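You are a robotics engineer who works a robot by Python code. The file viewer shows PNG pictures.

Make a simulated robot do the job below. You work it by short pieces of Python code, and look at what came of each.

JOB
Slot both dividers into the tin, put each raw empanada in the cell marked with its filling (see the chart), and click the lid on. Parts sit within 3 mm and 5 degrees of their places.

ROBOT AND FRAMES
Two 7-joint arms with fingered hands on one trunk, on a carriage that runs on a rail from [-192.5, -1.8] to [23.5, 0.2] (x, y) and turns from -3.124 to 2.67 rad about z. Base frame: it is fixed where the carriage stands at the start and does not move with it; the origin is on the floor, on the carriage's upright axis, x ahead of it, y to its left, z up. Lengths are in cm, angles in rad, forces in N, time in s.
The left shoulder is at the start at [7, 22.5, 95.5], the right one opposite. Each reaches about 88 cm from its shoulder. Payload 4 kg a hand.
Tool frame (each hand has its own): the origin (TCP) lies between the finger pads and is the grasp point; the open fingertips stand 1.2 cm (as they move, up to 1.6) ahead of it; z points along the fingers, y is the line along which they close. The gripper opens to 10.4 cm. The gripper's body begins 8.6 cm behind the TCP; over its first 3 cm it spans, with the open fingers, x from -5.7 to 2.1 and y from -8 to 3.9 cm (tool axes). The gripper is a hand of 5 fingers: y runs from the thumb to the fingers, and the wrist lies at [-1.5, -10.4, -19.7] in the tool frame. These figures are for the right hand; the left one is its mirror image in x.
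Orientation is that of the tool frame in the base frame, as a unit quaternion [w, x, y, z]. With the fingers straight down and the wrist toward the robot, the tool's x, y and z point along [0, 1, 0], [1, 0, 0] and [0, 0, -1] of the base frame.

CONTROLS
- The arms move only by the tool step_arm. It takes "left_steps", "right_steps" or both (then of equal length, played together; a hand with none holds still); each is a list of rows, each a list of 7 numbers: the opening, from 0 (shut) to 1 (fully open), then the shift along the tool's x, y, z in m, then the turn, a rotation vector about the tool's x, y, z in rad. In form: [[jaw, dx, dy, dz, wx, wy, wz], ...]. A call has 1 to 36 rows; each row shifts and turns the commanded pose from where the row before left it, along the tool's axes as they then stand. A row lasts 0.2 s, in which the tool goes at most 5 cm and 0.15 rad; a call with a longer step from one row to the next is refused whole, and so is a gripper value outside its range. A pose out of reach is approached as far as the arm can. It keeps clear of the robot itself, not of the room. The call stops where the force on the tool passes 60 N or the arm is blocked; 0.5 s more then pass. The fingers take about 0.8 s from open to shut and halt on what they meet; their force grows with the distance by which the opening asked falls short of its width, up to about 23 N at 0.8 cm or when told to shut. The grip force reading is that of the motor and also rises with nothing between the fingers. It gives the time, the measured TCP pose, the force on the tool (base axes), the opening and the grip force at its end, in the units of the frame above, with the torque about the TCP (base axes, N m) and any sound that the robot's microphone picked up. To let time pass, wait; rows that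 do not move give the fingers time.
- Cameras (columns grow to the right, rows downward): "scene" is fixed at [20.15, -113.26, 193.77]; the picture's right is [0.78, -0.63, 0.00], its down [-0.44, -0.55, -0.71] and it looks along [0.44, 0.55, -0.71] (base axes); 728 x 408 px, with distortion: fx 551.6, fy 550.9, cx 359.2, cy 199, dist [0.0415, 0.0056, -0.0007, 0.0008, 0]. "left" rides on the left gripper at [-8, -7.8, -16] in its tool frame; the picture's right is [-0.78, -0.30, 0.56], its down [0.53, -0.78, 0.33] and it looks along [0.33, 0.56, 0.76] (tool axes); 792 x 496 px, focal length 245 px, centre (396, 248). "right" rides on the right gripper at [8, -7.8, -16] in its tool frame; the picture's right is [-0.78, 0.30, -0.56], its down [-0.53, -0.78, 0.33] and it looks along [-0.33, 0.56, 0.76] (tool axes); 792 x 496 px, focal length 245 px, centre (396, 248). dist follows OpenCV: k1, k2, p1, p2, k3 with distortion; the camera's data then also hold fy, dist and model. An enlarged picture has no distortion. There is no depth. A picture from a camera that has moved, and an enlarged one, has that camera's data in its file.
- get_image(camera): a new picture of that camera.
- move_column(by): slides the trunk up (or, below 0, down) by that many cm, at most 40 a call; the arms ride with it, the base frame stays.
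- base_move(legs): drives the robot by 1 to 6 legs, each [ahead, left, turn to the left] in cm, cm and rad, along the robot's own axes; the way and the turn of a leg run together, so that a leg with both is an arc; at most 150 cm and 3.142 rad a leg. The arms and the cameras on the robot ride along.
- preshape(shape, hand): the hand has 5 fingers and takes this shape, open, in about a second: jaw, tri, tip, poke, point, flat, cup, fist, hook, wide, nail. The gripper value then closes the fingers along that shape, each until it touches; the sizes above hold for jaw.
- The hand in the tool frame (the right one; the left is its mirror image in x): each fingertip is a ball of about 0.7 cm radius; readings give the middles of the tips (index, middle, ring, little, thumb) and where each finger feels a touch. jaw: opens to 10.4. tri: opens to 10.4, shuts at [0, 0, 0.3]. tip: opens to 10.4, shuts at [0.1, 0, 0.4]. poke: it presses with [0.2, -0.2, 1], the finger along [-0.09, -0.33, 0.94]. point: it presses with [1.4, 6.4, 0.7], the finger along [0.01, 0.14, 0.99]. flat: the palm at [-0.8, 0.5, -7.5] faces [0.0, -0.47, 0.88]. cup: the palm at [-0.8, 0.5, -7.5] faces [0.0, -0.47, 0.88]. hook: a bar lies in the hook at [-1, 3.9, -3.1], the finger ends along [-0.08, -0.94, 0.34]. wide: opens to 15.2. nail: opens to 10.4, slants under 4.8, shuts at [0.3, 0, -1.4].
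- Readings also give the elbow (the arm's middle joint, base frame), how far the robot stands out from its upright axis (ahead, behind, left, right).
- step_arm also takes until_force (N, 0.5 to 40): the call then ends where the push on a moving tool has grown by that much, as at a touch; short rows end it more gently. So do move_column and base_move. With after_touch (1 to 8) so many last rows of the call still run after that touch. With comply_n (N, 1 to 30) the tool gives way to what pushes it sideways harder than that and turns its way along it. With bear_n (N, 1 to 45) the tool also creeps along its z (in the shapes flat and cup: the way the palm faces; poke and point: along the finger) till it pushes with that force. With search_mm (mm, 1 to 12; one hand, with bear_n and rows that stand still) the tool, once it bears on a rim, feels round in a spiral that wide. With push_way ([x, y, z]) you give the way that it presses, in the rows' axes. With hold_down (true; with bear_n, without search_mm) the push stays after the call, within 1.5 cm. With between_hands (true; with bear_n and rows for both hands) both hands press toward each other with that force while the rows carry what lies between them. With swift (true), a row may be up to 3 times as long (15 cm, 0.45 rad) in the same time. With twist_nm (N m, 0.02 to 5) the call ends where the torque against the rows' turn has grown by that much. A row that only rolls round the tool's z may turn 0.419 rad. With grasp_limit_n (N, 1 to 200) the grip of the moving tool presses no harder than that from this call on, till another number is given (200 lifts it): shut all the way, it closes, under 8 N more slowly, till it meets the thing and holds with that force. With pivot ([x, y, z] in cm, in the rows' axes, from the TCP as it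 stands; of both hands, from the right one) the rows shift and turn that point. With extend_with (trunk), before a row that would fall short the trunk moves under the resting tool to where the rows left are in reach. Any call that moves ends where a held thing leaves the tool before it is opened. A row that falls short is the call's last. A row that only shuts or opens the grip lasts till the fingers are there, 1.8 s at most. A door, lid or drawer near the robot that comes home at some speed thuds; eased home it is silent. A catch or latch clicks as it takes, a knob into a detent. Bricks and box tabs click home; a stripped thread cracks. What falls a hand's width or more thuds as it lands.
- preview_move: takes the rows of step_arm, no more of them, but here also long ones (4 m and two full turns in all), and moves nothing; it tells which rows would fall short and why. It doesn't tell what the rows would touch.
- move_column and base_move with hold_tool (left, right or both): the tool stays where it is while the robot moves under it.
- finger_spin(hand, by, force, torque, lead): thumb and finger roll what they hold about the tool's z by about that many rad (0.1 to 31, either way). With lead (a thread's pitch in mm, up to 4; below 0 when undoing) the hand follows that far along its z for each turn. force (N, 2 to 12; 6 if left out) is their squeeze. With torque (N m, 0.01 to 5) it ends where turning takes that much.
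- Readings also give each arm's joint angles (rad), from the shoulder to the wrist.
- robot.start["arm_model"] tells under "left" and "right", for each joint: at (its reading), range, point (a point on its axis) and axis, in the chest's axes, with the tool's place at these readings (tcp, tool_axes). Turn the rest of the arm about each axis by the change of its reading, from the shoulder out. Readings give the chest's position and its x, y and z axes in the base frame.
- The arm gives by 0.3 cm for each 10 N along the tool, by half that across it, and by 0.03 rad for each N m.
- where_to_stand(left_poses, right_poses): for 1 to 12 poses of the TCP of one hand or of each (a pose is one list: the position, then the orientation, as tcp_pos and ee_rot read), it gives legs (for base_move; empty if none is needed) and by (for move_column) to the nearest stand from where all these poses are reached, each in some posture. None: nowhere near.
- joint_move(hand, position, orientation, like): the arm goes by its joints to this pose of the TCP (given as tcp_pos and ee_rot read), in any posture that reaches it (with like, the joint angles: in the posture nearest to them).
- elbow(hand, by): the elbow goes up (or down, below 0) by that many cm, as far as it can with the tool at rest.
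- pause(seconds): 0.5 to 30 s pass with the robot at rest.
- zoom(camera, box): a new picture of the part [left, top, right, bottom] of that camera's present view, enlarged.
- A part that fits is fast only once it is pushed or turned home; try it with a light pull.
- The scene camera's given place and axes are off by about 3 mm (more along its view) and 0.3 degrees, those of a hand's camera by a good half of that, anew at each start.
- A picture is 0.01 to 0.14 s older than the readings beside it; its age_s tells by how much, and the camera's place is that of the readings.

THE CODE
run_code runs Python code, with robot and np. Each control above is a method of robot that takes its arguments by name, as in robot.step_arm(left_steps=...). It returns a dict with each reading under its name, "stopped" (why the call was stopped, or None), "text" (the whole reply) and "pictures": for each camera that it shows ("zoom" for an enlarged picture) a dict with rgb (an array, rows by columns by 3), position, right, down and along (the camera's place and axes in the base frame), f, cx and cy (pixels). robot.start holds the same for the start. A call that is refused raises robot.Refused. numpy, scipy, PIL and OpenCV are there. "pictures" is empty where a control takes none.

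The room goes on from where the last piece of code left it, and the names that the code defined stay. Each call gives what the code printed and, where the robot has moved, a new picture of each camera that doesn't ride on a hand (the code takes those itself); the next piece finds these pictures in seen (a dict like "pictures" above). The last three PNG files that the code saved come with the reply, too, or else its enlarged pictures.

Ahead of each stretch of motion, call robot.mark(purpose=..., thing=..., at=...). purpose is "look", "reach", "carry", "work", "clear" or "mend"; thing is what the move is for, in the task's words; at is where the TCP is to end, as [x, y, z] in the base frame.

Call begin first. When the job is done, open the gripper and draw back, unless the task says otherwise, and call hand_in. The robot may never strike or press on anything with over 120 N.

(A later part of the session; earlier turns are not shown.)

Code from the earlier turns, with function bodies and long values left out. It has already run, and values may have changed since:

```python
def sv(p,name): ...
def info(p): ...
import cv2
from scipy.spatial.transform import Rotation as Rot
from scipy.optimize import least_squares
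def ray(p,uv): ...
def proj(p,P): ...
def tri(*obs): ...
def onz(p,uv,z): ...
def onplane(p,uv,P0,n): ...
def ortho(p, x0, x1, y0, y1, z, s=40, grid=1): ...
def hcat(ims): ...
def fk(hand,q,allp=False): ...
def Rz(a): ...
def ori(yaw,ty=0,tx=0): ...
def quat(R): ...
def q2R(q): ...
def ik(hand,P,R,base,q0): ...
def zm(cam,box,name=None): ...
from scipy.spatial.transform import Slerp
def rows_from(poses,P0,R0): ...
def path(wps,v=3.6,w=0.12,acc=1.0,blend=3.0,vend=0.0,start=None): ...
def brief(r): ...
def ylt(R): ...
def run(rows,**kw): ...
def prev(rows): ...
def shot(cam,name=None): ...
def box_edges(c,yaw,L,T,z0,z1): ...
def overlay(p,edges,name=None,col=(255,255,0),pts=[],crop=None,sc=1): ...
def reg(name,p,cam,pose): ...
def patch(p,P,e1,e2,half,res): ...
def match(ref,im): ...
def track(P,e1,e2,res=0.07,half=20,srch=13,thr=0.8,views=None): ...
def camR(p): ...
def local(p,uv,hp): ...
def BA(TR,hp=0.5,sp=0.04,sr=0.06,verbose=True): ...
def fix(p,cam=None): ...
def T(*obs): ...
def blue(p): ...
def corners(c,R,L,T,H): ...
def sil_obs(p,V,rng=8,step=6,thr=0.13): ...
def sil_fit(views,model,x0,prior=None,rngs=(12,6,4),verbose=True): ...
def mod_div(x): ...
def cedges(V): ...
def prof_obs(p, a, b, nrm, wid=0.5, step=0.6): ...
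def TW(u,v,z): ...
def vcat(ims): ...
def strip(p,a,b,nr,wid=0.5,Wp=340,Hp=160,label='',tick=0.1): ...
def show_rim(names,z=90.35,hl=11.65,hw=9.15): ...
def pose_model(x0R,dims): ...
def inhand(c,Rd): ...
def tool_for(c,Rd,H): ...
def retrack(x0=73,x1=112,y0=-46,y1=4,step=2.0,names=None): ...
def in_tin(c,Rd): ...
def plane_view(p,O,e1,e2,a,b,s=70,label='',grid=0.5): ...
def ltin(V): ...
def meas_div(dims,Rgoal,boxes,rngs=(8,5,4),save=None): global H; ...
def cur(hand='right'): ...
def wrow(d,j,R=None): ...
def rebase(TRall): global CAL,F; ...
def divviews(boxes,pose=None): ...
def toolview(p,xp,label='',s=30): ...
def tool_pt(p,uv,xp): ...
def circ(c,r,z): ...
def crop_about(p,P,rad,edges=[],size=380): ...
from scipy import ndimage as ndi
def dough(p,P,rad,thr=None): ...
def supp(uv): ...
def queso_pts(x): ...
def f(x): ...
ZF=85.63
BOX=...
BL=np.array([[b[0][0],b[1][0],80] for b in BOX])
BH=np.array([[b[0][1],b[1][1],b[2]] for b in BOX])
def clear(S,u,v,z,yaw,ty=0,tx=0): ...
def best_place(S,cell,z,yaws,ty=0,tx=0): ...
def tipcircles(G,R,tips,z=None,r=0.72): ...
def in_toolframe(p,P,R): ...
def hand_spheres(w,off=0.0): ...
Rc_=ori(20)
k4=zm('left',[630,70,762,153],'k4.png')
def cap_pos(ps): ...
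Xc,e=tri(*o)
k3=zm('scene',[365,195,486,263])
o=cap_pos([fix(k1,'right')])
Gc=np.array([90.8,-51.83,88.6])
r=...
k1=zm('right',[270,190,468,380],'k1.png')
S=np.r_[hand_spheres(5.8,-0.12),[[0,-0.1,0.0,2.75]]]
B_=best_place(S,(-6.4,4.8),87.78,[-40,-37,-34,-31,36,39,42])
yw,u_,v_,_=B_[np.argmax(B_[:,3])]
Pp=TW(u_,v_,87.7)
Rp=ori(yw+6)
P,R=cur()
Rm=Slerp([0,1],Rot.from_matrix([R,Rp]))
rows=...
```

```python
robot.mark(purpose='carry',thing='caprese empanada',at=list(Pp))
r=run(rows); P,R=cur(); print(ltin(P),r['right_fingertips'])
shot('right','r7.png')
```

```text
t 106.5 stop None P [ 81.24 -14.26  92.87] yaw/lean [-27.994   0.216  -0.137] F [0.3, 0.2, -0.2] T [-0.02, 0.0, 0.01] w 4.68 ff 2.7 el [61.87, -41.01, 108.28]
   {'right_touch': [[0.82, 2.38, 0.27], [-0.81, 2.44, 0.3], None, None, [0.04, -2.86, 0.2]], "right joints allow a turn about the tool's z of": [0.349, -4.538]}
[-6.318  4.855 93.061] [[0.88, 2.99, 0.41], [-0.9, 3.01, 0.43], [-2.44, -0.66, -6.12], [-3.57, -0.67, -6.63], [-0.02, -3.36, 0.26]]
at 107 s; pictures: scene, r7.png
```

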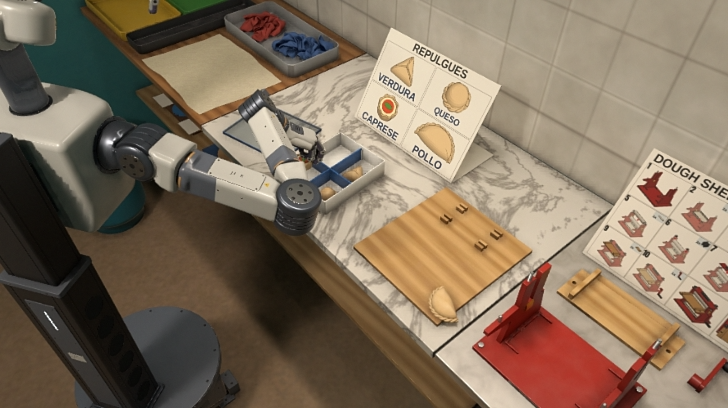

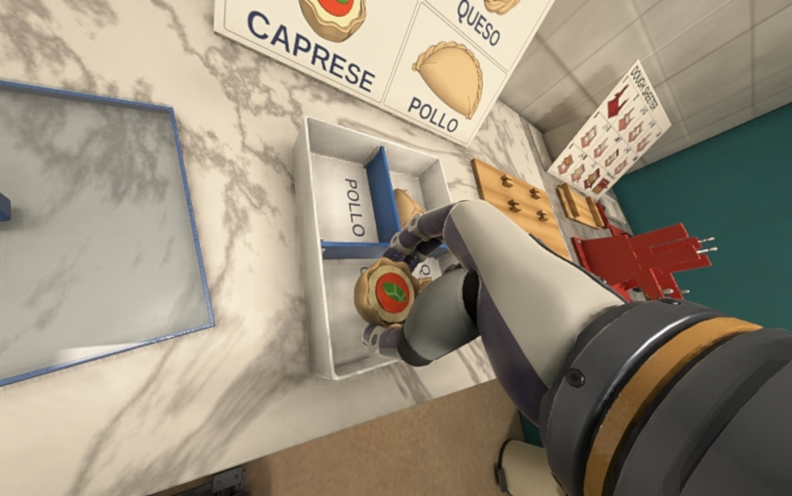

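```python
def rim_edges(z=90.38,hl=11.66,hw=9.17):
    c=[TW(hl,hw,z),TW(hl,-hw,z),TW(-hl,-hw,z),TW(-hl,hw,z)]; return list(zip(c,c[1:]+c[:1]))
def tin_check(name='tc.png',box=[270,100,480,390]):
    a=zm('scene',[275,128,396,216]); a['pose']='S'; b=zm('right',box)
    hcat([overlay(fix(a,'scene'),rim_edges()),overlay(fix(b,'right'),rim_edges())]).save(name)
tin_check()
lidv=zm('right',[0,60,240,400]); 
```

```text
at 107 s; pictures: tc.png
```

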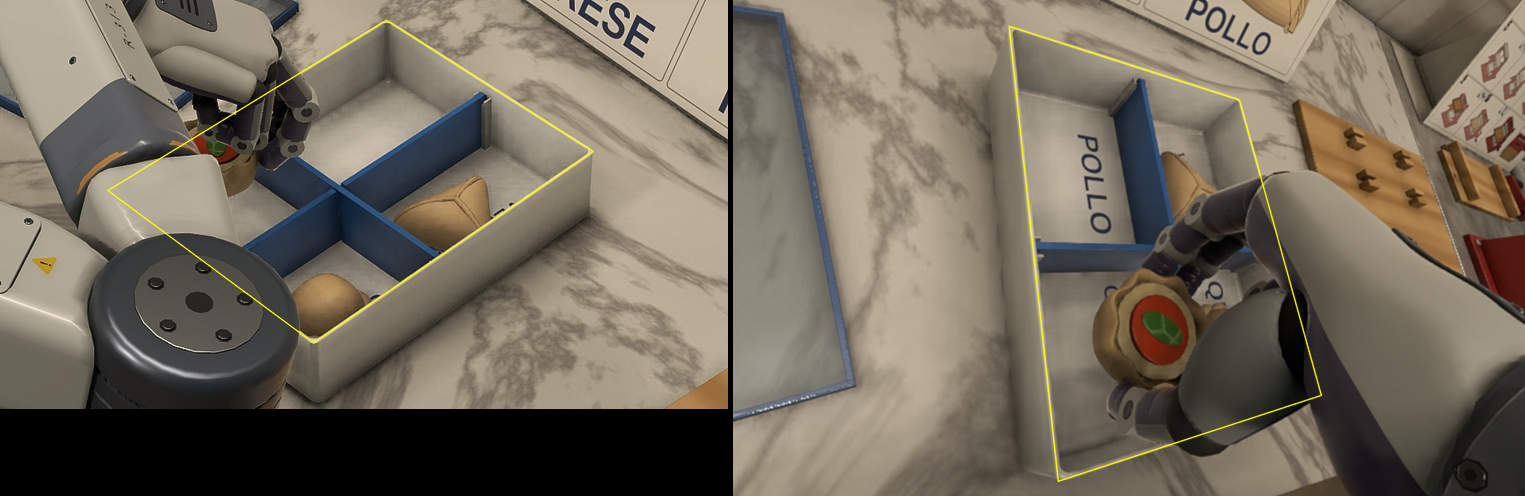

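```python
Pp=TW(u_,v_,87.6)
r=run(path([(Pp+[0,0,4.2],Rp,0.3),(Pp,Rp,0.3)],v=0.5,acc=0.25,blend=0.3),until_force=1.5); P,R=cur(); print(ltin(P),r['right_fingertips'])
zm('right',[270,190,468,380],'r7.png')
p1=zm('scene',[385,270,506,338],'p1.png'); p1['pose']='S'
```

```text
t 109.6 stop stopped in row 12 (right hand): the force on the tool changed by as much as was asked; the commanded pose now lies on the row's line, as far along as the tool got P [ 81.22 -14.18  87.85] yaw/lean [-27.993   0.177  -0.295] F [0.8, -0.1, 0.1] T [0.0, 0.02, -0.03] w 4.68 ff 2.8 el [61.32, -40.84, 107.97]
   {'right_touch': [[0.84, 2.37, 0.36], [-0.84, 2.42, 0.36], None, None, [0.0, -2.78, 0.15]], "right joints allow a turn about the tool's z of": [0.349, -4.538], 'stopped in row 12 (right hand)': "the force on the tool changed by as much as was asked; the commanded pose now lies on the row's line, as far along as the tool got"}
[-6.215  4.779 87.777] [[0.88, 2.99, 0.41], [-0.9, 3.01, 0.43], [-2.44, -0.66, -6.12], [-3.57, -0.67, -6.63], [-0.02, -3.36, 0.26]]
at 110 s; pictures: scene, r7.png, p1.png
```

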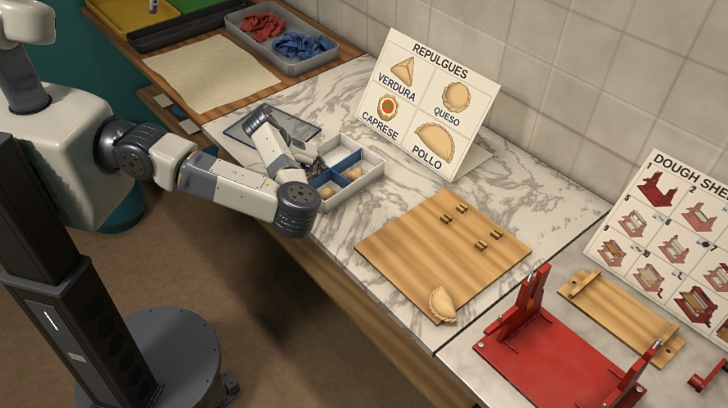

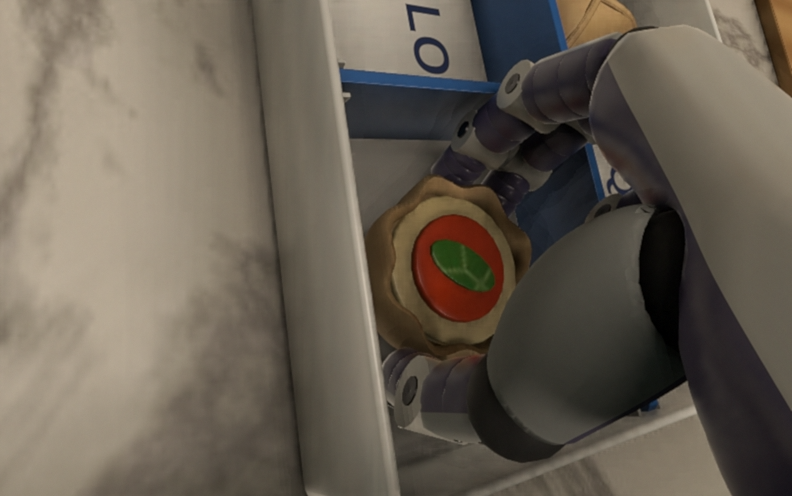

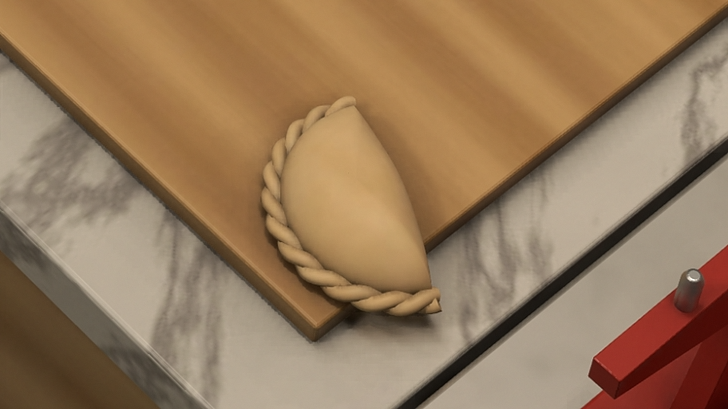

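```python
from scipy.optimize import minimize
def moon_spheres(skew,xo,w0):
    # tool frame; the closing line crosses the fold at xo from its middle, turned by skew from the fold's normal
    s=np.radians(skew); t=np.array([np.cos(s),np.sin(s)]); n=np.array([np.sin(s),-np.cos(s)])  # n toward the arc
    M=-xo*t; cc=M+0.1*n
    # depth of the closing line to the arc
    b=-cc[1]; dep=b+np.sqrt(max(5.1**2-cc[0]**2,0)); 
    a=np.linspace(0,np.pi,19); arc=cc+4.65*(np.cos(a)[:,None]*t+np.sin(a)[:,None]*n); ch=M+0.4*n+np.linspace(-4.6,4.6,7)[:,None]*t
    xy=np.r_[arc,ch]+[0,dep/2]
    return np.c_[xy,np.full(len(xy),0.75),np.full(len(xy),0.45)],dep
res=[]
for skew in(-30,-20,-10,0,10,20,30):
    for xo in(-1.5,-0.75,0,0.75,1.5):
        Ms,dep=moon_spheres(skew,xo,5); S=np.r_[hand_spheres(dep-0.25+0.7),Ms]
        for y0 in(45,-45):
            s=minimize(lambda x:-clear(S,x[0],x[1],86.9,x[2]*10),[5.2,4.6,y0/10],method='Nelder-Mead',options=dict(xatol=.02,fatol=.004,initial_simplex=np.array([5.2,4.6,y0/10])+np.array([[0,0,0],[.6,0,0],[0,.5,0],[0,0,.6]])))
            res.append((skew,xo,dep,s.x[0],s.x[1],s.x[2]*10,-s.fun))
res=np.array(res); print(res[np.argsort(-res[:,6])][:24])
print(res[res[:,0]==0])
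```

```text
[[-30.      0.      5.186   4.256   4.436  36.07    0.518]
 [ 30.      0.75    5.526   4.682   5.139 -31.004   0.494]
 [-30.     -0.75    5.526   4.866   4.307  33.99    0.459]
 [ 30.      0.      5.186   4.47    4.68  -27.982   0.386]
 [ 30.      1.5     5.781   5.288   5.635 -25.987   0.321]
 [-20.      0.      5.194   4.727   4.218  35.702   0.319]
 [ 20.      0.      5.194   4.353   5.067 -35.096   0.302]
 [-30.     -1.5     5.781   5.528   4.489  39.612   0.205]
 [-10.      0.75    5.012   4.143   4.401  41.602   0.181]
 [ 20.      0.75    5.406   5.414   5.566 -30.239   0.138]
 [ 20.     -0.75    4.884   4.054   4.462 -29.341   0.11 ]
 [-10.      0.      5.198   5.608   3.892  35.589   0.003]
 [ 10.      0.      5.198   4.407   5.39  -35.432   0.   ]
 [-20.     -0.75    5.406   3.523   4.336  42.013  -0.001]
 [ 10.     -0.75    5.012   4.504   4.935 -38.525  -0.006]
 [  0.      1.5     4.974   4.327   4.541  47.969  -0.027]
 [  0.      0.75    5.145   5.454   4.144  41.672  -0.111]
 [  0.     -0.75    5.145   5.166   5.128 -41.794  -0.118]
 [-20.     -1.5     5.518   5.402   4.529  48.097  -0.194]
 [ 10.     -1.5     4.714   5.358   4.781  45.486  -0.201]
 [ 20.     -1.5     4.472   5.431   4.621  43.894  -0.202]
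 [  0.     -1.5     4.974   5.302   4.835  44.912  -0.207]
 [ 10.      1.5     5.246   5.531   4.427  47.949  -0.207]
 [ 30.     -1.5     4.255   6.22    4.48   41.811  -0.208]]
[[  0.     -1.5     4.974   5.302   4.835  44.912  -0.207]
 [  0.     -1.5     4.974   5.232   4.642 -39.442  -0.343]
 [  0.     -0.75    5.145   5.507   4.589  45.28   -0.228]
 [  0.     -0.75    5.145   5.166   5.128 -41.794  -0.118]
 [  0.      0.      5.2     6.11    4.77   51.028  -0.376]
 [  0.      0.      5.2     5.2     4.6   -39.     -0.45 ]
 [  0.      0.75    5.145   5.454   4.144  41.672  -0.111]
 [  0.      0.75    5.145   5.188   4.817 -39.985  -0.362]
 [  0.      1.5     4.974   4.327   4.541  47.969  -0.027]
 [  0.      1.5     4.974   5.218   5.096 -44.415  -0.344]]
at 110 s; pictures: none, as the robot has not moved
```

```python
Mp=np.array([82.15,-70.45,0]); yawp=-25.8+21; dP=np.array([np.cos(np.radians(yawp)),np.sin(np.radians(yawp)),0])
Gp=Mp-2.6*dP+[0,0,87.5]; Rpp=ori(yawp); print(Gp)
P,R=cur()
robot.mark(purpose='clear',thing='caprese empanada',at=list(P+[0,0,5]))
r=run([wrow([0,0,0],0.57,R),wrow([0,0,0.3],0.57,R),wrow([0,0,0.8],0.57,R),wrow([0,0,1.2],0.57,R),wrow([0,0,1.5],0.57,R),wrow([0,0,1.2],0.57,R)])
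P,R=cur()
wps=[(P+[0,-3,1.5],R,0.6),(Gp+[0,1,6.8],Rpp,0.68),(Gp+[0,0,3.6],Rpp,0.68)]
prev(path(wps+[(Gp,Rpp,0.68)],v=4.2,blend=2.0))
k2=zm('left',[480,150,612,263],'k2.png'); shot('right','r8.png')
```

```text
[ 79.559 -70.232  87.5  ]
t 111.9 stop None P [ 81.22 -14.12  92.9 ] yaw/lean [-27.993   0.177  -0.295] F [0.6, -0.3, -0.1] T [0.01, 0.01, 0.0] w 5.93 ff 0.0 el [61.95, -41.08, 110.07]
   {"right joints allow a turn about the tool's z of": [0.349, -4.538]}
19 rows: every row is in reach
right fingertips at the last pose, as now bent (base frame): [[83.4, -69.7, 87.0], [83.2, -71.5, 87.0], [78.7, -72.7, 93.0], [78.5, -73.9, 93.6], [75.8, -70.0, 87.1]]
at 112 s; pictures: scene, k2.png, r8.png
```

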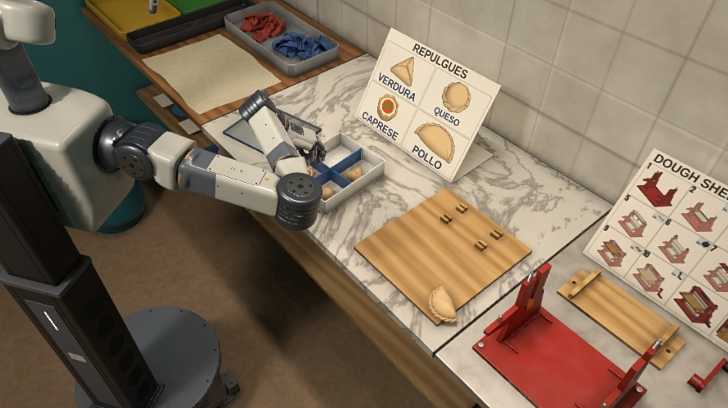

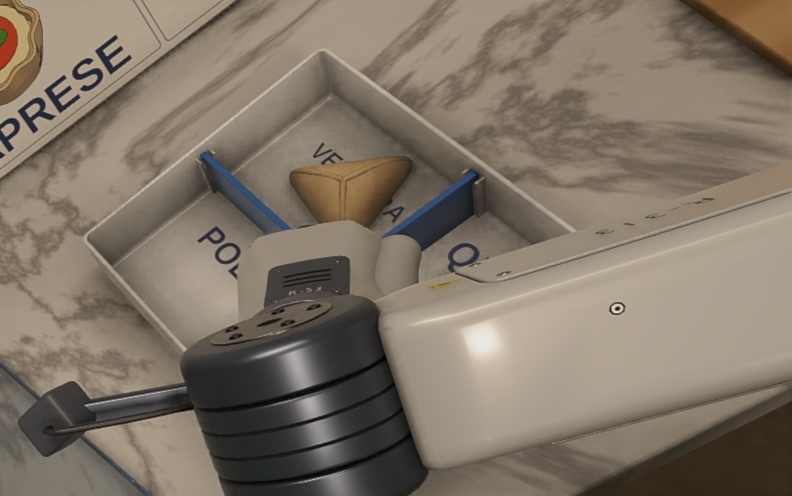

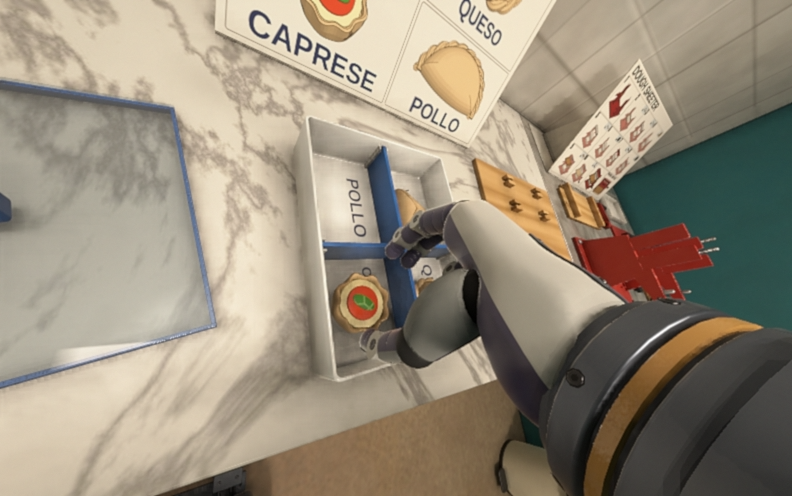

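```python
robot.mark(purpose='reach',thing='pollo empanada',at=list(Gp))
r=run(path(wps,v=4.0,blend=2.0)); print(cur()[0],r['right_fingertips'])
p2=zm('right',[270,190,468,380],'p2.png'); fp2=fix(p2,'right'); fp1=fix(p1,'scene')
k2=zm('left',[480,150,612,263],'k2.png')
E=tipcircles(Gp,Rpp,[r['right_fingertips'][i] for i in(0,1,4)],z=86.9)
hcat([ortho(fp1,74,87,-78,-63,86.8,s=40),ortho(fp2,74,87,-78,-63,86.8,s=40),crop_about(fp2,np.array([80.5,-70,86.9]),6.5,E,size=520)]).save('o1.png')
```

```text
t 116.0 stop None P [ 79.5  -70.39  91.08] yaw/lean [-4.62  0.    0.  ] F [0.9, 0.0, 0.4] T [0.02, -0.05, 0.01] w 7.03 ff 0.1 el [49.44, -45.82, 106.67]
   {"right joints allow a turn about the tool's z of": [2.269, -0.175]}
[ 79.664 -70.106  91.094] [[0.94, 4.2, 0.3], [-0.86, 4.21, 0.42], [-2.37, -0.72, -5.69], [-3.69, -0.8, -6.16], [-0.01, -4.27, 0.34]]
at 116 s; pictures: scene, p2.png, k2.png, o1.png
```

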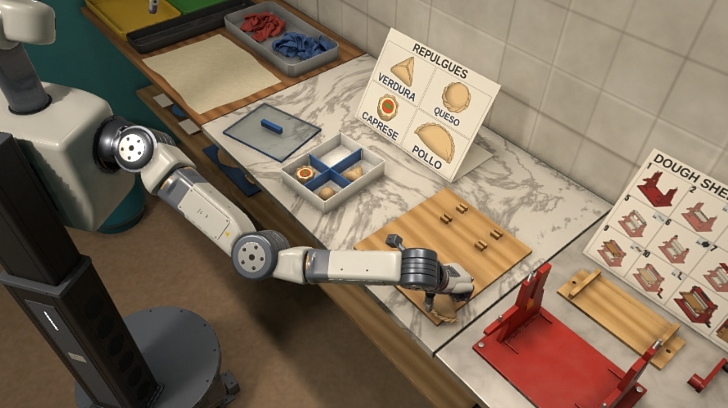

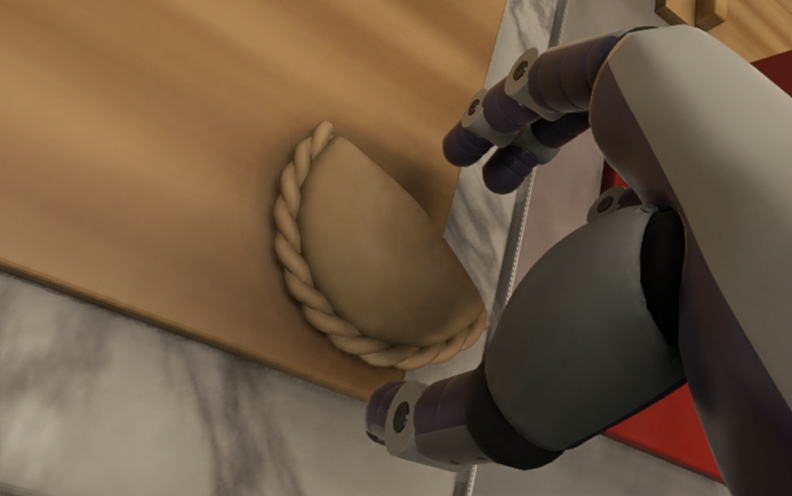

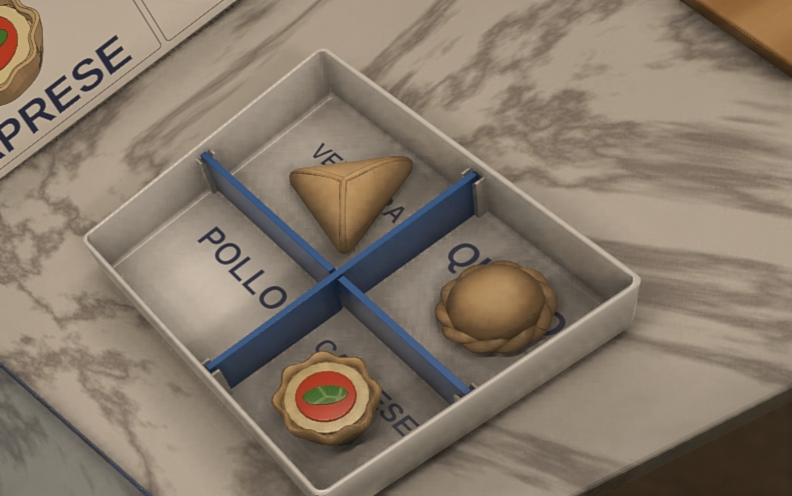

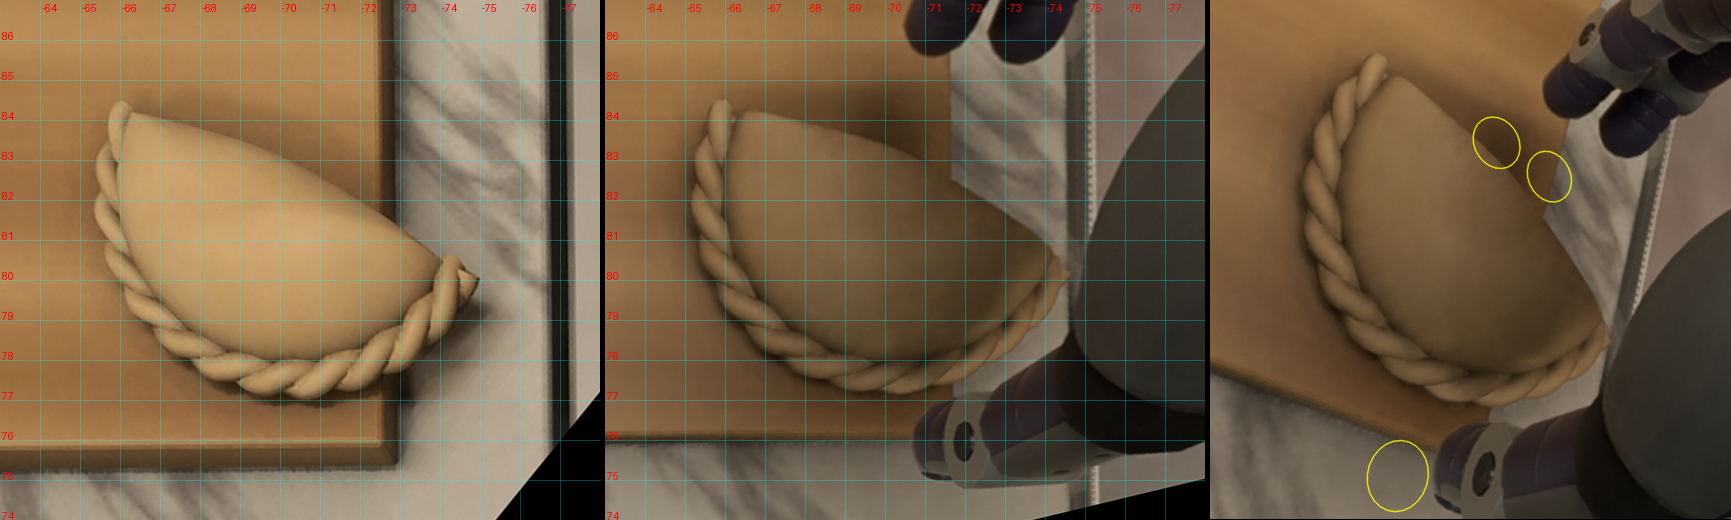

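```python
Gp=np.array([80.05,-70.25,87.5])
r=run(path([(Gp+[0,0,2.4],Rpp,0.68),(Gp,Rpp,0.68)],v=0.6,acc=0.3,blend=0.5),until_force=1.5); P,R=cur(); print(P, r.get('right_touch'))
```

```text
t 118.1 stop None P [ 80.02 -70.46  87.36] yaw/lean [-4.62  0.    0.  ] F [0.2, -0.4, 0.5] T [-0.02, -0.04, 0.02] w 7.03 ff 0.1 el [50.53, -45.4, 105.58]
   {"right joints allow a turn about the tool's z of": [2.094, -0.175]}
[ 80.004 -70.389  87.366] None
at 118 s; pictures: scene
```

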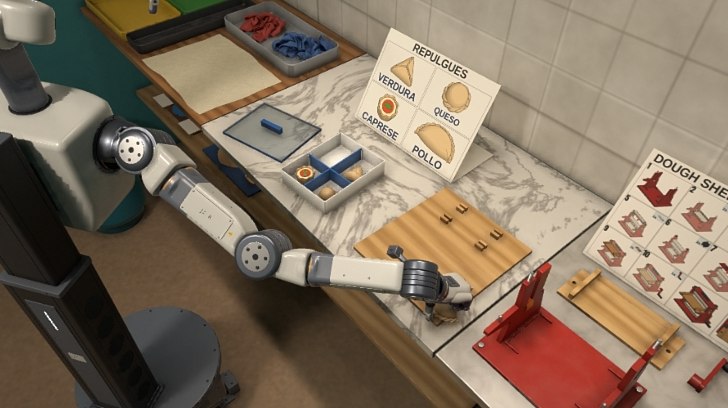

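```python
r=run([[0.3,0,0,0,0,0,0]],grasp_limit_n=3.5); print(r['right_fingertips'],cur()[0])
p3=zm('right',[270,190,468,380],'p2.png'); fp3=fix(p3,'right'); p4=zm('scene',[385,270,506,338],'p4.png')
```

```text
t 119.2 stop None P [ 80.03 -70.41  87.47] yaw/lean [-4.62  0.    0.  ] F [0.4, -0.4, 0.3] T [0.01, -0.01, 0.01] w 4.79 ff 3.8 el [50.53, -45.4, 105.58]
   {'left_mean force': [0.14, 0.1, -0.27], 'right_mean force': [0.28, 0.09, 0.49], 'right_touch': [[1.02, 2.71, 0.47], None, None, None, [0.0, -2.83, 0.74]], "right joints allow a turn about the tool's z of": [2.094, -0.175]}
[[0.93, 3.16, 0.43], [-0.79, 2.79, 0.28], [-2.54, -0.68, -5.99], [-3.56, -0.74, -6.51], [-0.01, -3.27, 0.34]] [ 80.004 -70.369  87.582]
at 119 s; pictures: scene, p2.png, p4.png
```

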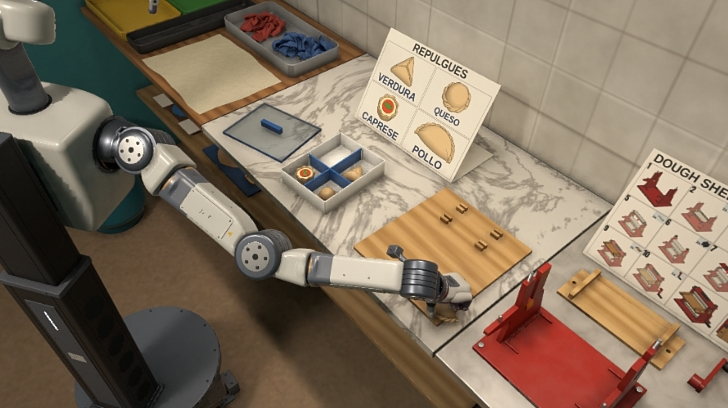

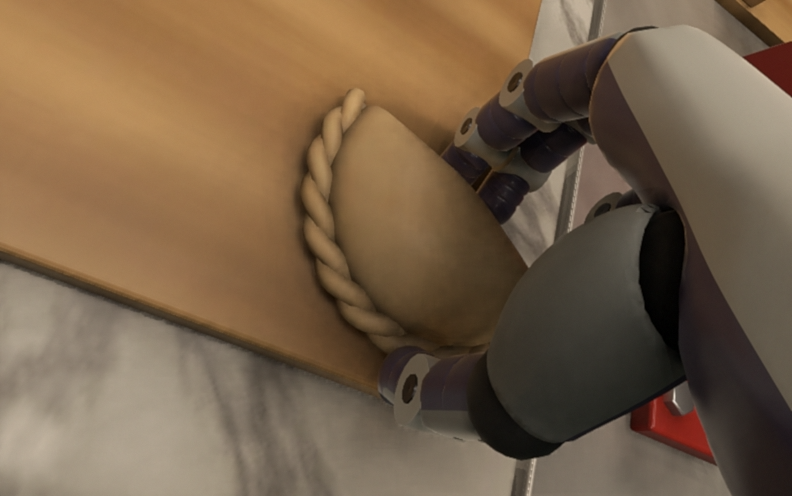

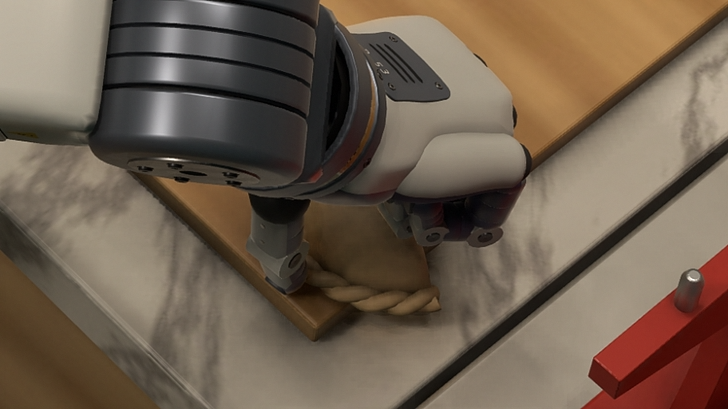

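```python
P,R=cur()
r=run([wrow([0,0,-0.1],0.0,R),wrow([0,0,-0.1],0.0,R),wrow([0,0,0],0.0,R),wrow([0,0,0],0.0,R),wrow([0,0,0],0.0,R)],grasp_limit_n=3.5); print(r['right_fingertips'],cur()[0])
p3=zm('right',[270,190,468,380],'p2.png'); fp3=fix(p3,'right')
```

```text
t 120.3 stop None P [ 80.06 -70.35  87.41] yaw/lean [-4.62  -0.084 -0.078] F [-0.5, -0.2, 4.0] T [0.03, 0.12, -0.03] w 4.7 ff 3.4 el [50.4, -45.35, 105.98]
   {'left_mean force': [-0.01, -0.24, 0.05], 'right_mean force': [-0.47, 0.47, 4.3], 'right_touch': [[1.03, 2.59, 0.49], [-0.66, 2.14, 0.58], None, None, [0.02, -2.93, 0.7]], "right joints allow a turn about the tool's z of": [2.094, -0.175]}
[[0.9, 3.18, 0.4], [-0.78, 2.72, 0.43], [-2.5, -0.63, -6.05], [-3.58, -0.64, -6.68], [-0.01, -3.27, 0.34]] [ 80.018 -70.441  87.565]
at 120 s; pictures: scene, p2.png
```

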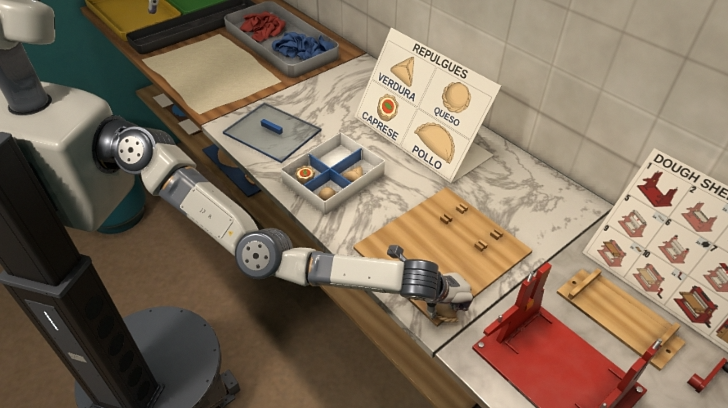

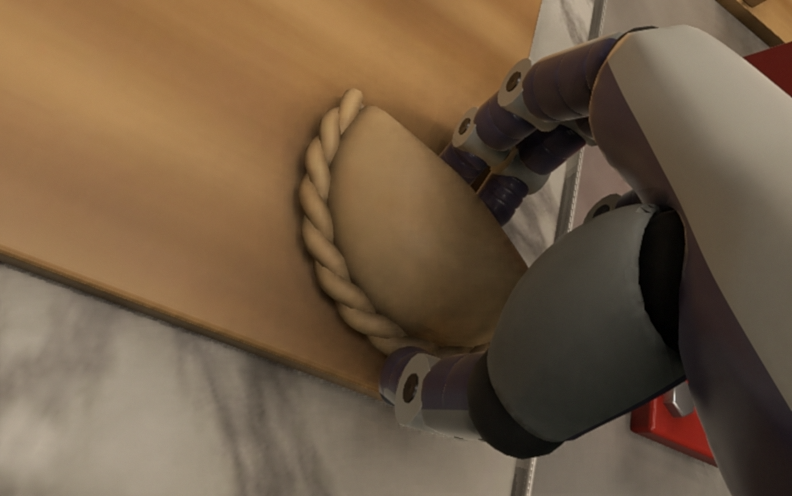

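```python
robot.mark(purpose='carry',thing='pollo empanada',at=list(TW(4.4,5.0,86.9)))
P,R=cur()
r=run([wrow([0,0,d],0.0,R) for d in(0.12,0.12,0.15,0.3,0.4,0.3,0,0)]); print(r['right_fingertips'],cur()[0])
p3=zm('right',[270,190,468,380],'p2.png'); fp3=fix(p3,'right'); p4=zm('scene',[385,270,506,338],'p4.png')
```

```text
t 122.0 stop None P [ 80.02 -70.53  88.54] yaw/lean [-4.62  -0.084 -0.078] F [0.9, 0.1, -0.3] T [0.0, 0.01, -0.03] w 4.04 ff 3.3 el [50.48, -45.27, 106.13]
   {'left_mean force': [0.23, 0.19, 0.27], 'right_mean force': [-0.07, 0.26, -0.65], 'right_touch': [[1.03, 2.29, 0.56], [-0.6, 1.93, 0.67], None, None, [0.24, -2.51, 0.52]], "right joints allow a turn about the tool's z of": [2.269, -0.175]}
[[0.92, 2.84, 0.37], [-0.74, 2.36, 0.43], [-2.5, -0.63, -6.05], [-3.58, -0.64, -6.68], [-0.01, -2.99, 0.3]] [ 79.98  -70.49   88.537]
at 122 s; pictures: scene, p2.png, p4.png
```

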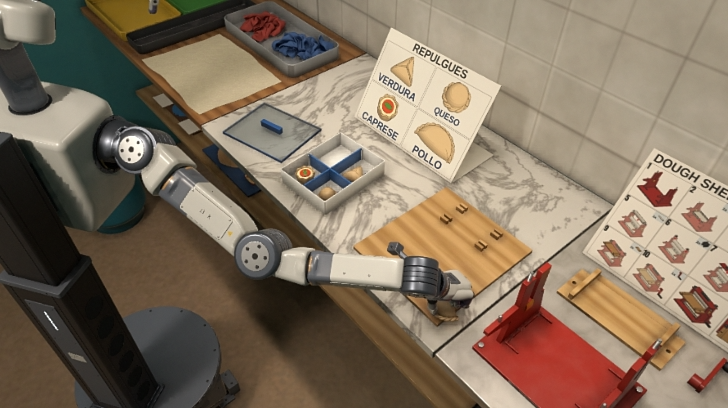

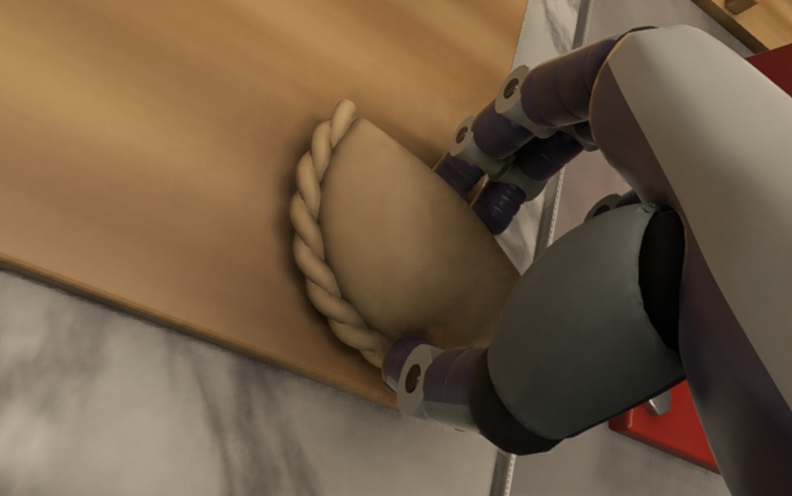

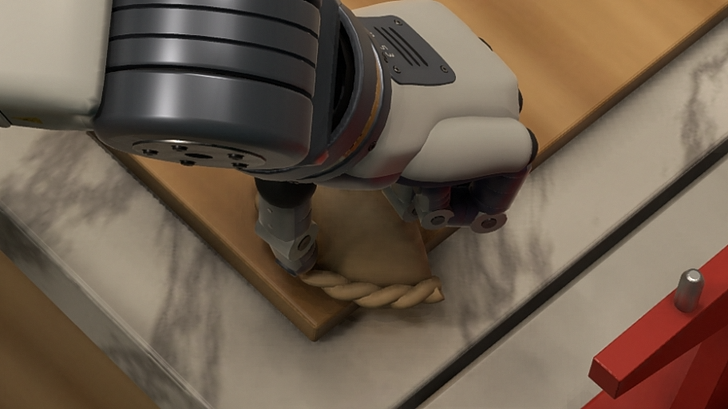

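```python
P,R=cur()
r=run([wrow([0,0,d],0.0,R) for d in(0.2,0.4,0.5,0.4,0,0,0)]); print(r['right_fingertips'],cur()[0])
p5=zm('right',[270,190,468,380],'p2.png'); fp5=fix(p5,'right'); p6=zm('scene',[385,270,506,338],'p4.png'); p6['pose']='S'
a=cv2.cvtColor(p3['rgb'],cv2.COLOR_RGB2GRAY); b=cv2.cvtColor(p5['rgb'],cv2.COLOR_RGB2GRAY)
pts=np.float32([[345,112],[322,150],[305,200],[315,270],[350,335],[362,122]]).reshape(-1,1,2)
q_,st,_=cv2.calcOpticalFlowPyrLK(a,b,pts,None,winSize=(21,21)); print((q_-pts)[:,0])
```

```text
t 123.5 stop None P [ 80.   -70.45  90.06] yaw/lean [-4.62  0.    0.  ] F [-0.1, 0.4, -0.9] T [-0.01, 0.0, 0.0] w 4.0 ff 3.4 el [50.14, -45.83, 106.39]
   {'left_mean force': [0.17, 0.2, -0.23], 'right_mean force': [0.14, -0.11, -0.8], 'right_touch': [[0.99, 2.33, 0.58], [-0.56, 1.91, 0.63], None, None, [0.23, -2.39, 0.53]], "right joints allow a turn about the tool's z of": [2.269, -0.175]}
[[0.92, 2.84, 0.37], [-0.74, 2.36, 0.43], [-2.5, -0.63, -6.05], [-3.58, -0.64, -6.68], [-0.01, -2.99, 0.3]] [ 79.982 -70.408  90.236]
[[ 0.38  -0.339]
 [ 0.395 -0.261]
 [-0.256 -0.987]
 [-1.064 -1.671]
 [-0.316 -0.092]
 [ 1.18  -0.513]]
at 124 s; pictures: scene, p2.png, p4.png
```

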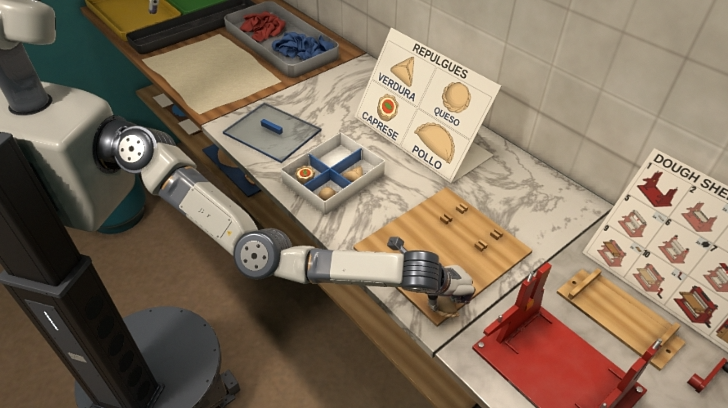

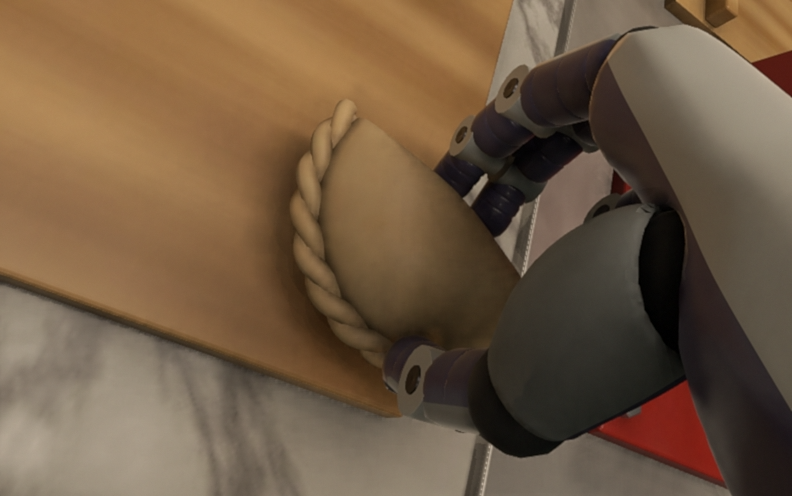

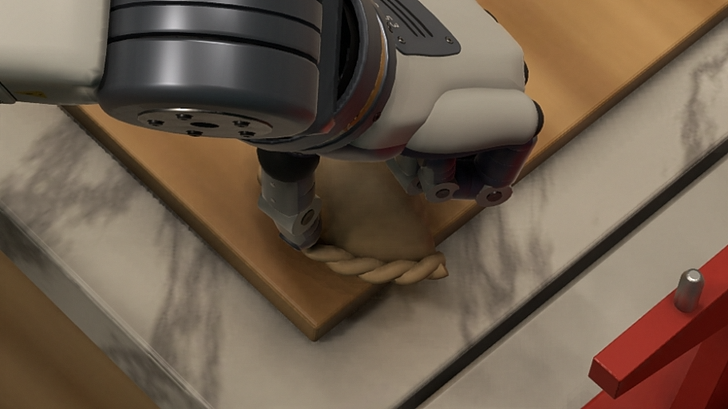

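```python
fp6=fix(p6,'scene')
o2=np.array([onz(fp2,uv,86.7) for uv in[(324,133),(305,155),(290,190),(286,225),(290,258),(303,290),(325,318),(350,340),(385,356),(420,358),(455,345)]]+[onz(fp1,uv,86.7) for uv in[(340,104),(300,128),(276,165),(272,205),(285,248),(320,278),(365,298),(405,305),(430,297)]])
s=least_squares(lambda x:np.hypot(o2[:,0]-x[0],o2[:,1]-x[1])-x[2],[82,-70.4,4.6]); cc=s.x; print(cc,s.fun.std())
tA,e=tri((fp2,(326,127)),(fp1,(350,101))); print(tA,e); tB=onz(fp1,(440,310),86.5)
O=np.array([cc[0],cc[1],86.7])
def f(x):
    Rr=Rot.from_rotvec(x[3:]).as_matrix(); c=O+x[:3]; n=Rr[:,2]; out=[]
    for p,pk in((fp5,[(345,114),(321,143),(308,180),(302,222),(310,262),(326,298),(348,332),(372,355)]),(fp6,[(322,254),(348,266),(378,274),(410,275),(435,263)])):
        for uv in pk: out.append(np.linalg.norm(onplane(p,uv,c,n)-c)-cc[2])
    for p,uv,X in((fp5,(347,105),tA),(fp6,(448,275),tB)):
        o,d=ray(p,uv); out+=list(np.cross(c+Rr@(X-O)-o,d))
    return np.r_[out,x[3:]*0.5]
s=least_squares(f,[0,0,2,0,0,0]); print(s.x[:3],np.degrees(s.x[3:]),s.fun.std()); xo=s.x
P,R=cur(); Ro=Rot.from_rotvec(xo[3:]).as_matrix()
def to_tool(X): return (O+xo[:3]+(X-O)@Ro.T-P)@R
a0=np.arctan2(*(tA-O)[[1,0]]); a=a0+np.linspace(0,np.pi,21)
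arc=np.c_[O[0]+cc[2]*np.cos(a),O[1]+cc[2]*np.sin(a),np.full(21,86.7)]; print(arc[0],arc[-1],tB)
fold=np.linspace([83.9,-66.4,87],[80.2,-74.2,87],9)
MS=np.r_[np.c_[to_tool(arc),np.full(21,0.5)],np.c_[to_tool(fold),np.full(9,0.6)]]; print(MS[[0,5,10,15,20,21,25,29]])
S=np.r_[hand_spheres(4.9),MS]; zpl=85.63+0.5+MS[:21,2].max(); print(zpl)
print(best_place(S,(4.6,5.0),zpl,[-50,-45,-40,-35,-30,-25]))
```

```text
[ 82.186 -70.22    4.62 ] 0.0671611600026226
[ 84.393 -65.952  86.555] [0.007 0.007]
[-0.574  0.11   2.816] [ 0.29  -7.977  4.932] 0.04963970689539745
[ 84.308 -66.116  86.7  ] [ 80.065 -74.324  86.7  ] [ 80.208 -74.818  86.5  ]
[[ 4.834  2.975  0.432  0.5  ]
 [ 4.536 -0.514  0.921  0.5  ]
 [ 1.835 -2.765  1.292  0.5  ]
 [-1.687 -2.46   1.329  0.5  ]
 [-3.967  0.224  1.008  0.5  ]
 [ 4.479  2.584  0.191  0.6  ]
 [ 0.325  1.439  0.442  0.6  ]
 [-3.829  0.294  0.693  0.6  ]]
87.49089135659175
[[-50.      4.619   4.963  -0.212]
 [-45.      4.918   4.864  -0.103]
 [-40.      4.759   4.683  -0.047]
 [-35.      5.11    4.479   0.014]
 [-30.      5.186   4.329   0.026]
 [-25.      4.938   4.323  -0.112]]
at 124 s; pictures: none, as the robot has not moved
```

```python
MS[:21,3]=0.43; MS[21:,3]=0.55
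def zplace(yaw,ty,tx): return ZF+0.45-(MS[:21,:3]@ori(yaw,ty,tx).T)[:,2].min()
out=[]
S=np.r_[hand_spheres(4.6,-0.03),MS]
for tx in(-8,-4,0,4,8):
  for ty in(-5,0,5):
    for y0 in(-32,-40):
        z_=zplace(0,ty,tx)
        s=minimize(lambda x:-clear(S,x[0],x[1],z_,x[2]*10,ty,tx),[5.0,4.5,y0/10],method='Nelder-Mead',options=dict(xatol=.02,fatol=.004,initial_simplex=np.array([5.0,4.5,y0/10])+np.array([[0,0,0],[.6,0,0],[0,.5,0],[0,0,.6]])))
        out.append((tx,ty,z_,s.x[0],s.x[1],s.x[2]*10,-s.fun,np.ptp((MS[:21,:3]@ori(0,ty,tx).T)[:,2])))
out=np.array(out); print(out[np.argsort(-out[:,6])][:14])
def who(S,u,v,z,yaw,ty=0,tx=0):
    P=np.array([u,v,z])+S[:,:3]@ori(yaw,ty,tx).T
    d=np.linalg.norm(np.maximum(np.maximum(BL[None]-P[:,None],P[:,None]-BH[None]),0),axis=2)-S[:,3:4]
    for b in range(len(BOX)):
        i=d[:,b].argmin()
        if d[i,b]<0.6: print('box',b,round(d[i,b],2),S[i])
b=out[np.argmax(out[:,6])]; who(S,b[3],b[4],b[2],b[5],b[1],b[0])
```

```text
[[ -8.     -5.     87.898   5.197   4.45  -39.591   0.43    1.384]
 [ -8.     -5.     87.898   4.951   4.452 -39.59    0.428   1.384]
 [ -4.     -5.     87.716   5.238   4.419 -37.198   0.335   0.996]
 [ -4.     -5.     87.716   5.108   4.424 -37.3     0.334   0.996]
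 [ -8.      0.     87.835   5.156   4.394 -37.178   0.319   1.741]
 [ -8.      0.     87.835   4.994   4.397 -37.285   0.319   1.741]
 [  0.     -5.     87.534   4.901   4.395 -34.129   0.232   0.795]
 [  0.     -5.     87.534   5.15    4.395 -34.147   0.232   0.795]
 [ -4.      0.     87.641   4.111   4.366 -34.528   0.227   1.338]
 [ -4.      0.     87.641   5.09    4.366 -34.52    0.227   1.338]
 [ -8.      5.     87.883   5.033   4.337 -34.225   0.221   2.211]
 [ -8.      5.     87.883   5.424   4.337 -34.224   0.221   2.211]
 [  4.     -5.     87.377   4.834   4.372 -31.273   0.141   0.626]
 [ -4.      5.     87.718   5.246   4.312 -31.53    0.141   1.837]]
box 0 0.52 [4.834 2.975 0.432 0.43 ]
box 2 0.43 [ 4.154 -1.123  1.014  0.43 ]
box 4 0.43 [-3.829  0.294  0.693  0.55 ]
at 124 s; pictures: none, as the robot has not moved
```

```python
tx,ty,yw=-3,-5,-36.5; u_,v_=5.05,4.41; zp=zplace(0,ty,tx); print(zp,clear(S,u_,v_,zp,yw,ty,tx))
Pp=TW(u_,v_,zp); Rp=ori(yw+6,ty,tx); P,R=cur(); Rm=Slerp([0,1],Rot.from_matrix([R,Rp]))
rows=path([(np.r_[P[:2]+[1.2,5],93.6],Rm(0.05).as_matrix(),0),(np.r_[Pp[:2]+[-0.3,-1.2],94.4],Rp,0),(np.r_[Pp[:2],92.7],Rp,0)],v=2.8,w=0.1,acc=0.4,blend=2.0)
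prev(rows); prev(path([(np.r_[Pp[:2],94.8],Rp,0),(Pp,Rp,0)]))
r=run(rows); P,R=cur(); print(ltin(P),r['right_fingertips'])
p7=zm('right',[270,190,468,380]); b=cv2.cvtColor(p7['rgb'],cv2.COLOR_RGB2GRAY)
E=[(P+R@a_[:3],P+R@b_[:3]) for a_,b_ in zip(MS[:20],MS[1:21])]+rim_edges()
p8=zm('right',[250,150,480,400]); p9=zm('scene',[275,118,396,206]); p9['pose']='S'; p10=zm('left',[470,165,602,248]); p10['pose']='L3'
overlay(fix(p8,'right'),E,'p2.png'); hcat([overlay(fix(p9,'scene'),E),overlay(fix(p10,'left'),E)]).save('p4.png')
```

```text
87.66981102227302 0.30991649972164925
28 rows: every row is in reach
right fingertips at the last pose, as now bent (base frame): [[95.5, -14.2, 92.3], [94.3, -15.4, 92.4], [90.8, -14.7, 98.9], [90.2, -15.5, 99.6], [90.1, -12.0, 92.2]]
21 rows: every row is in reach
right fingertips at the last pose, as now bent (base frame): [[95.6, -14.1, 87.2], [94.4, -15.4, 87.4], [90.9, -14.7, 93.8], [90.3, -15.5, 94.5], [90.1, -12.0, 87.1]]
t 129.4 stop None P [ 92.69 -13.3   92.56] yaw/lean [-30.069  -4.91    2.997] F [-0.7, 0.2, 0.3] T [0.0, -0.04, 0.01] w 4.0 ff 3.8 el [69.25, -32.94, 125.91]
   {'right_touch': [[0.95, 2.31, 0.42], [-0.58, 1.86, 0.72], None, None, [0.11, -2.39, 0.5]], "right joints allow a turn about the tool's z of": [1.92, -3.84]}
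[ 5.137  4.449 92.682] [[0.92, 2.84, 0.37], [-0.74, 2.36, 0.43], [-2.5, -0.63, -6.05], [-3.58, -0.64, -6.68], [-0.01, -2.99, 0.3]]
at 129 s; pictures: scene, p2.png, p4.png
```

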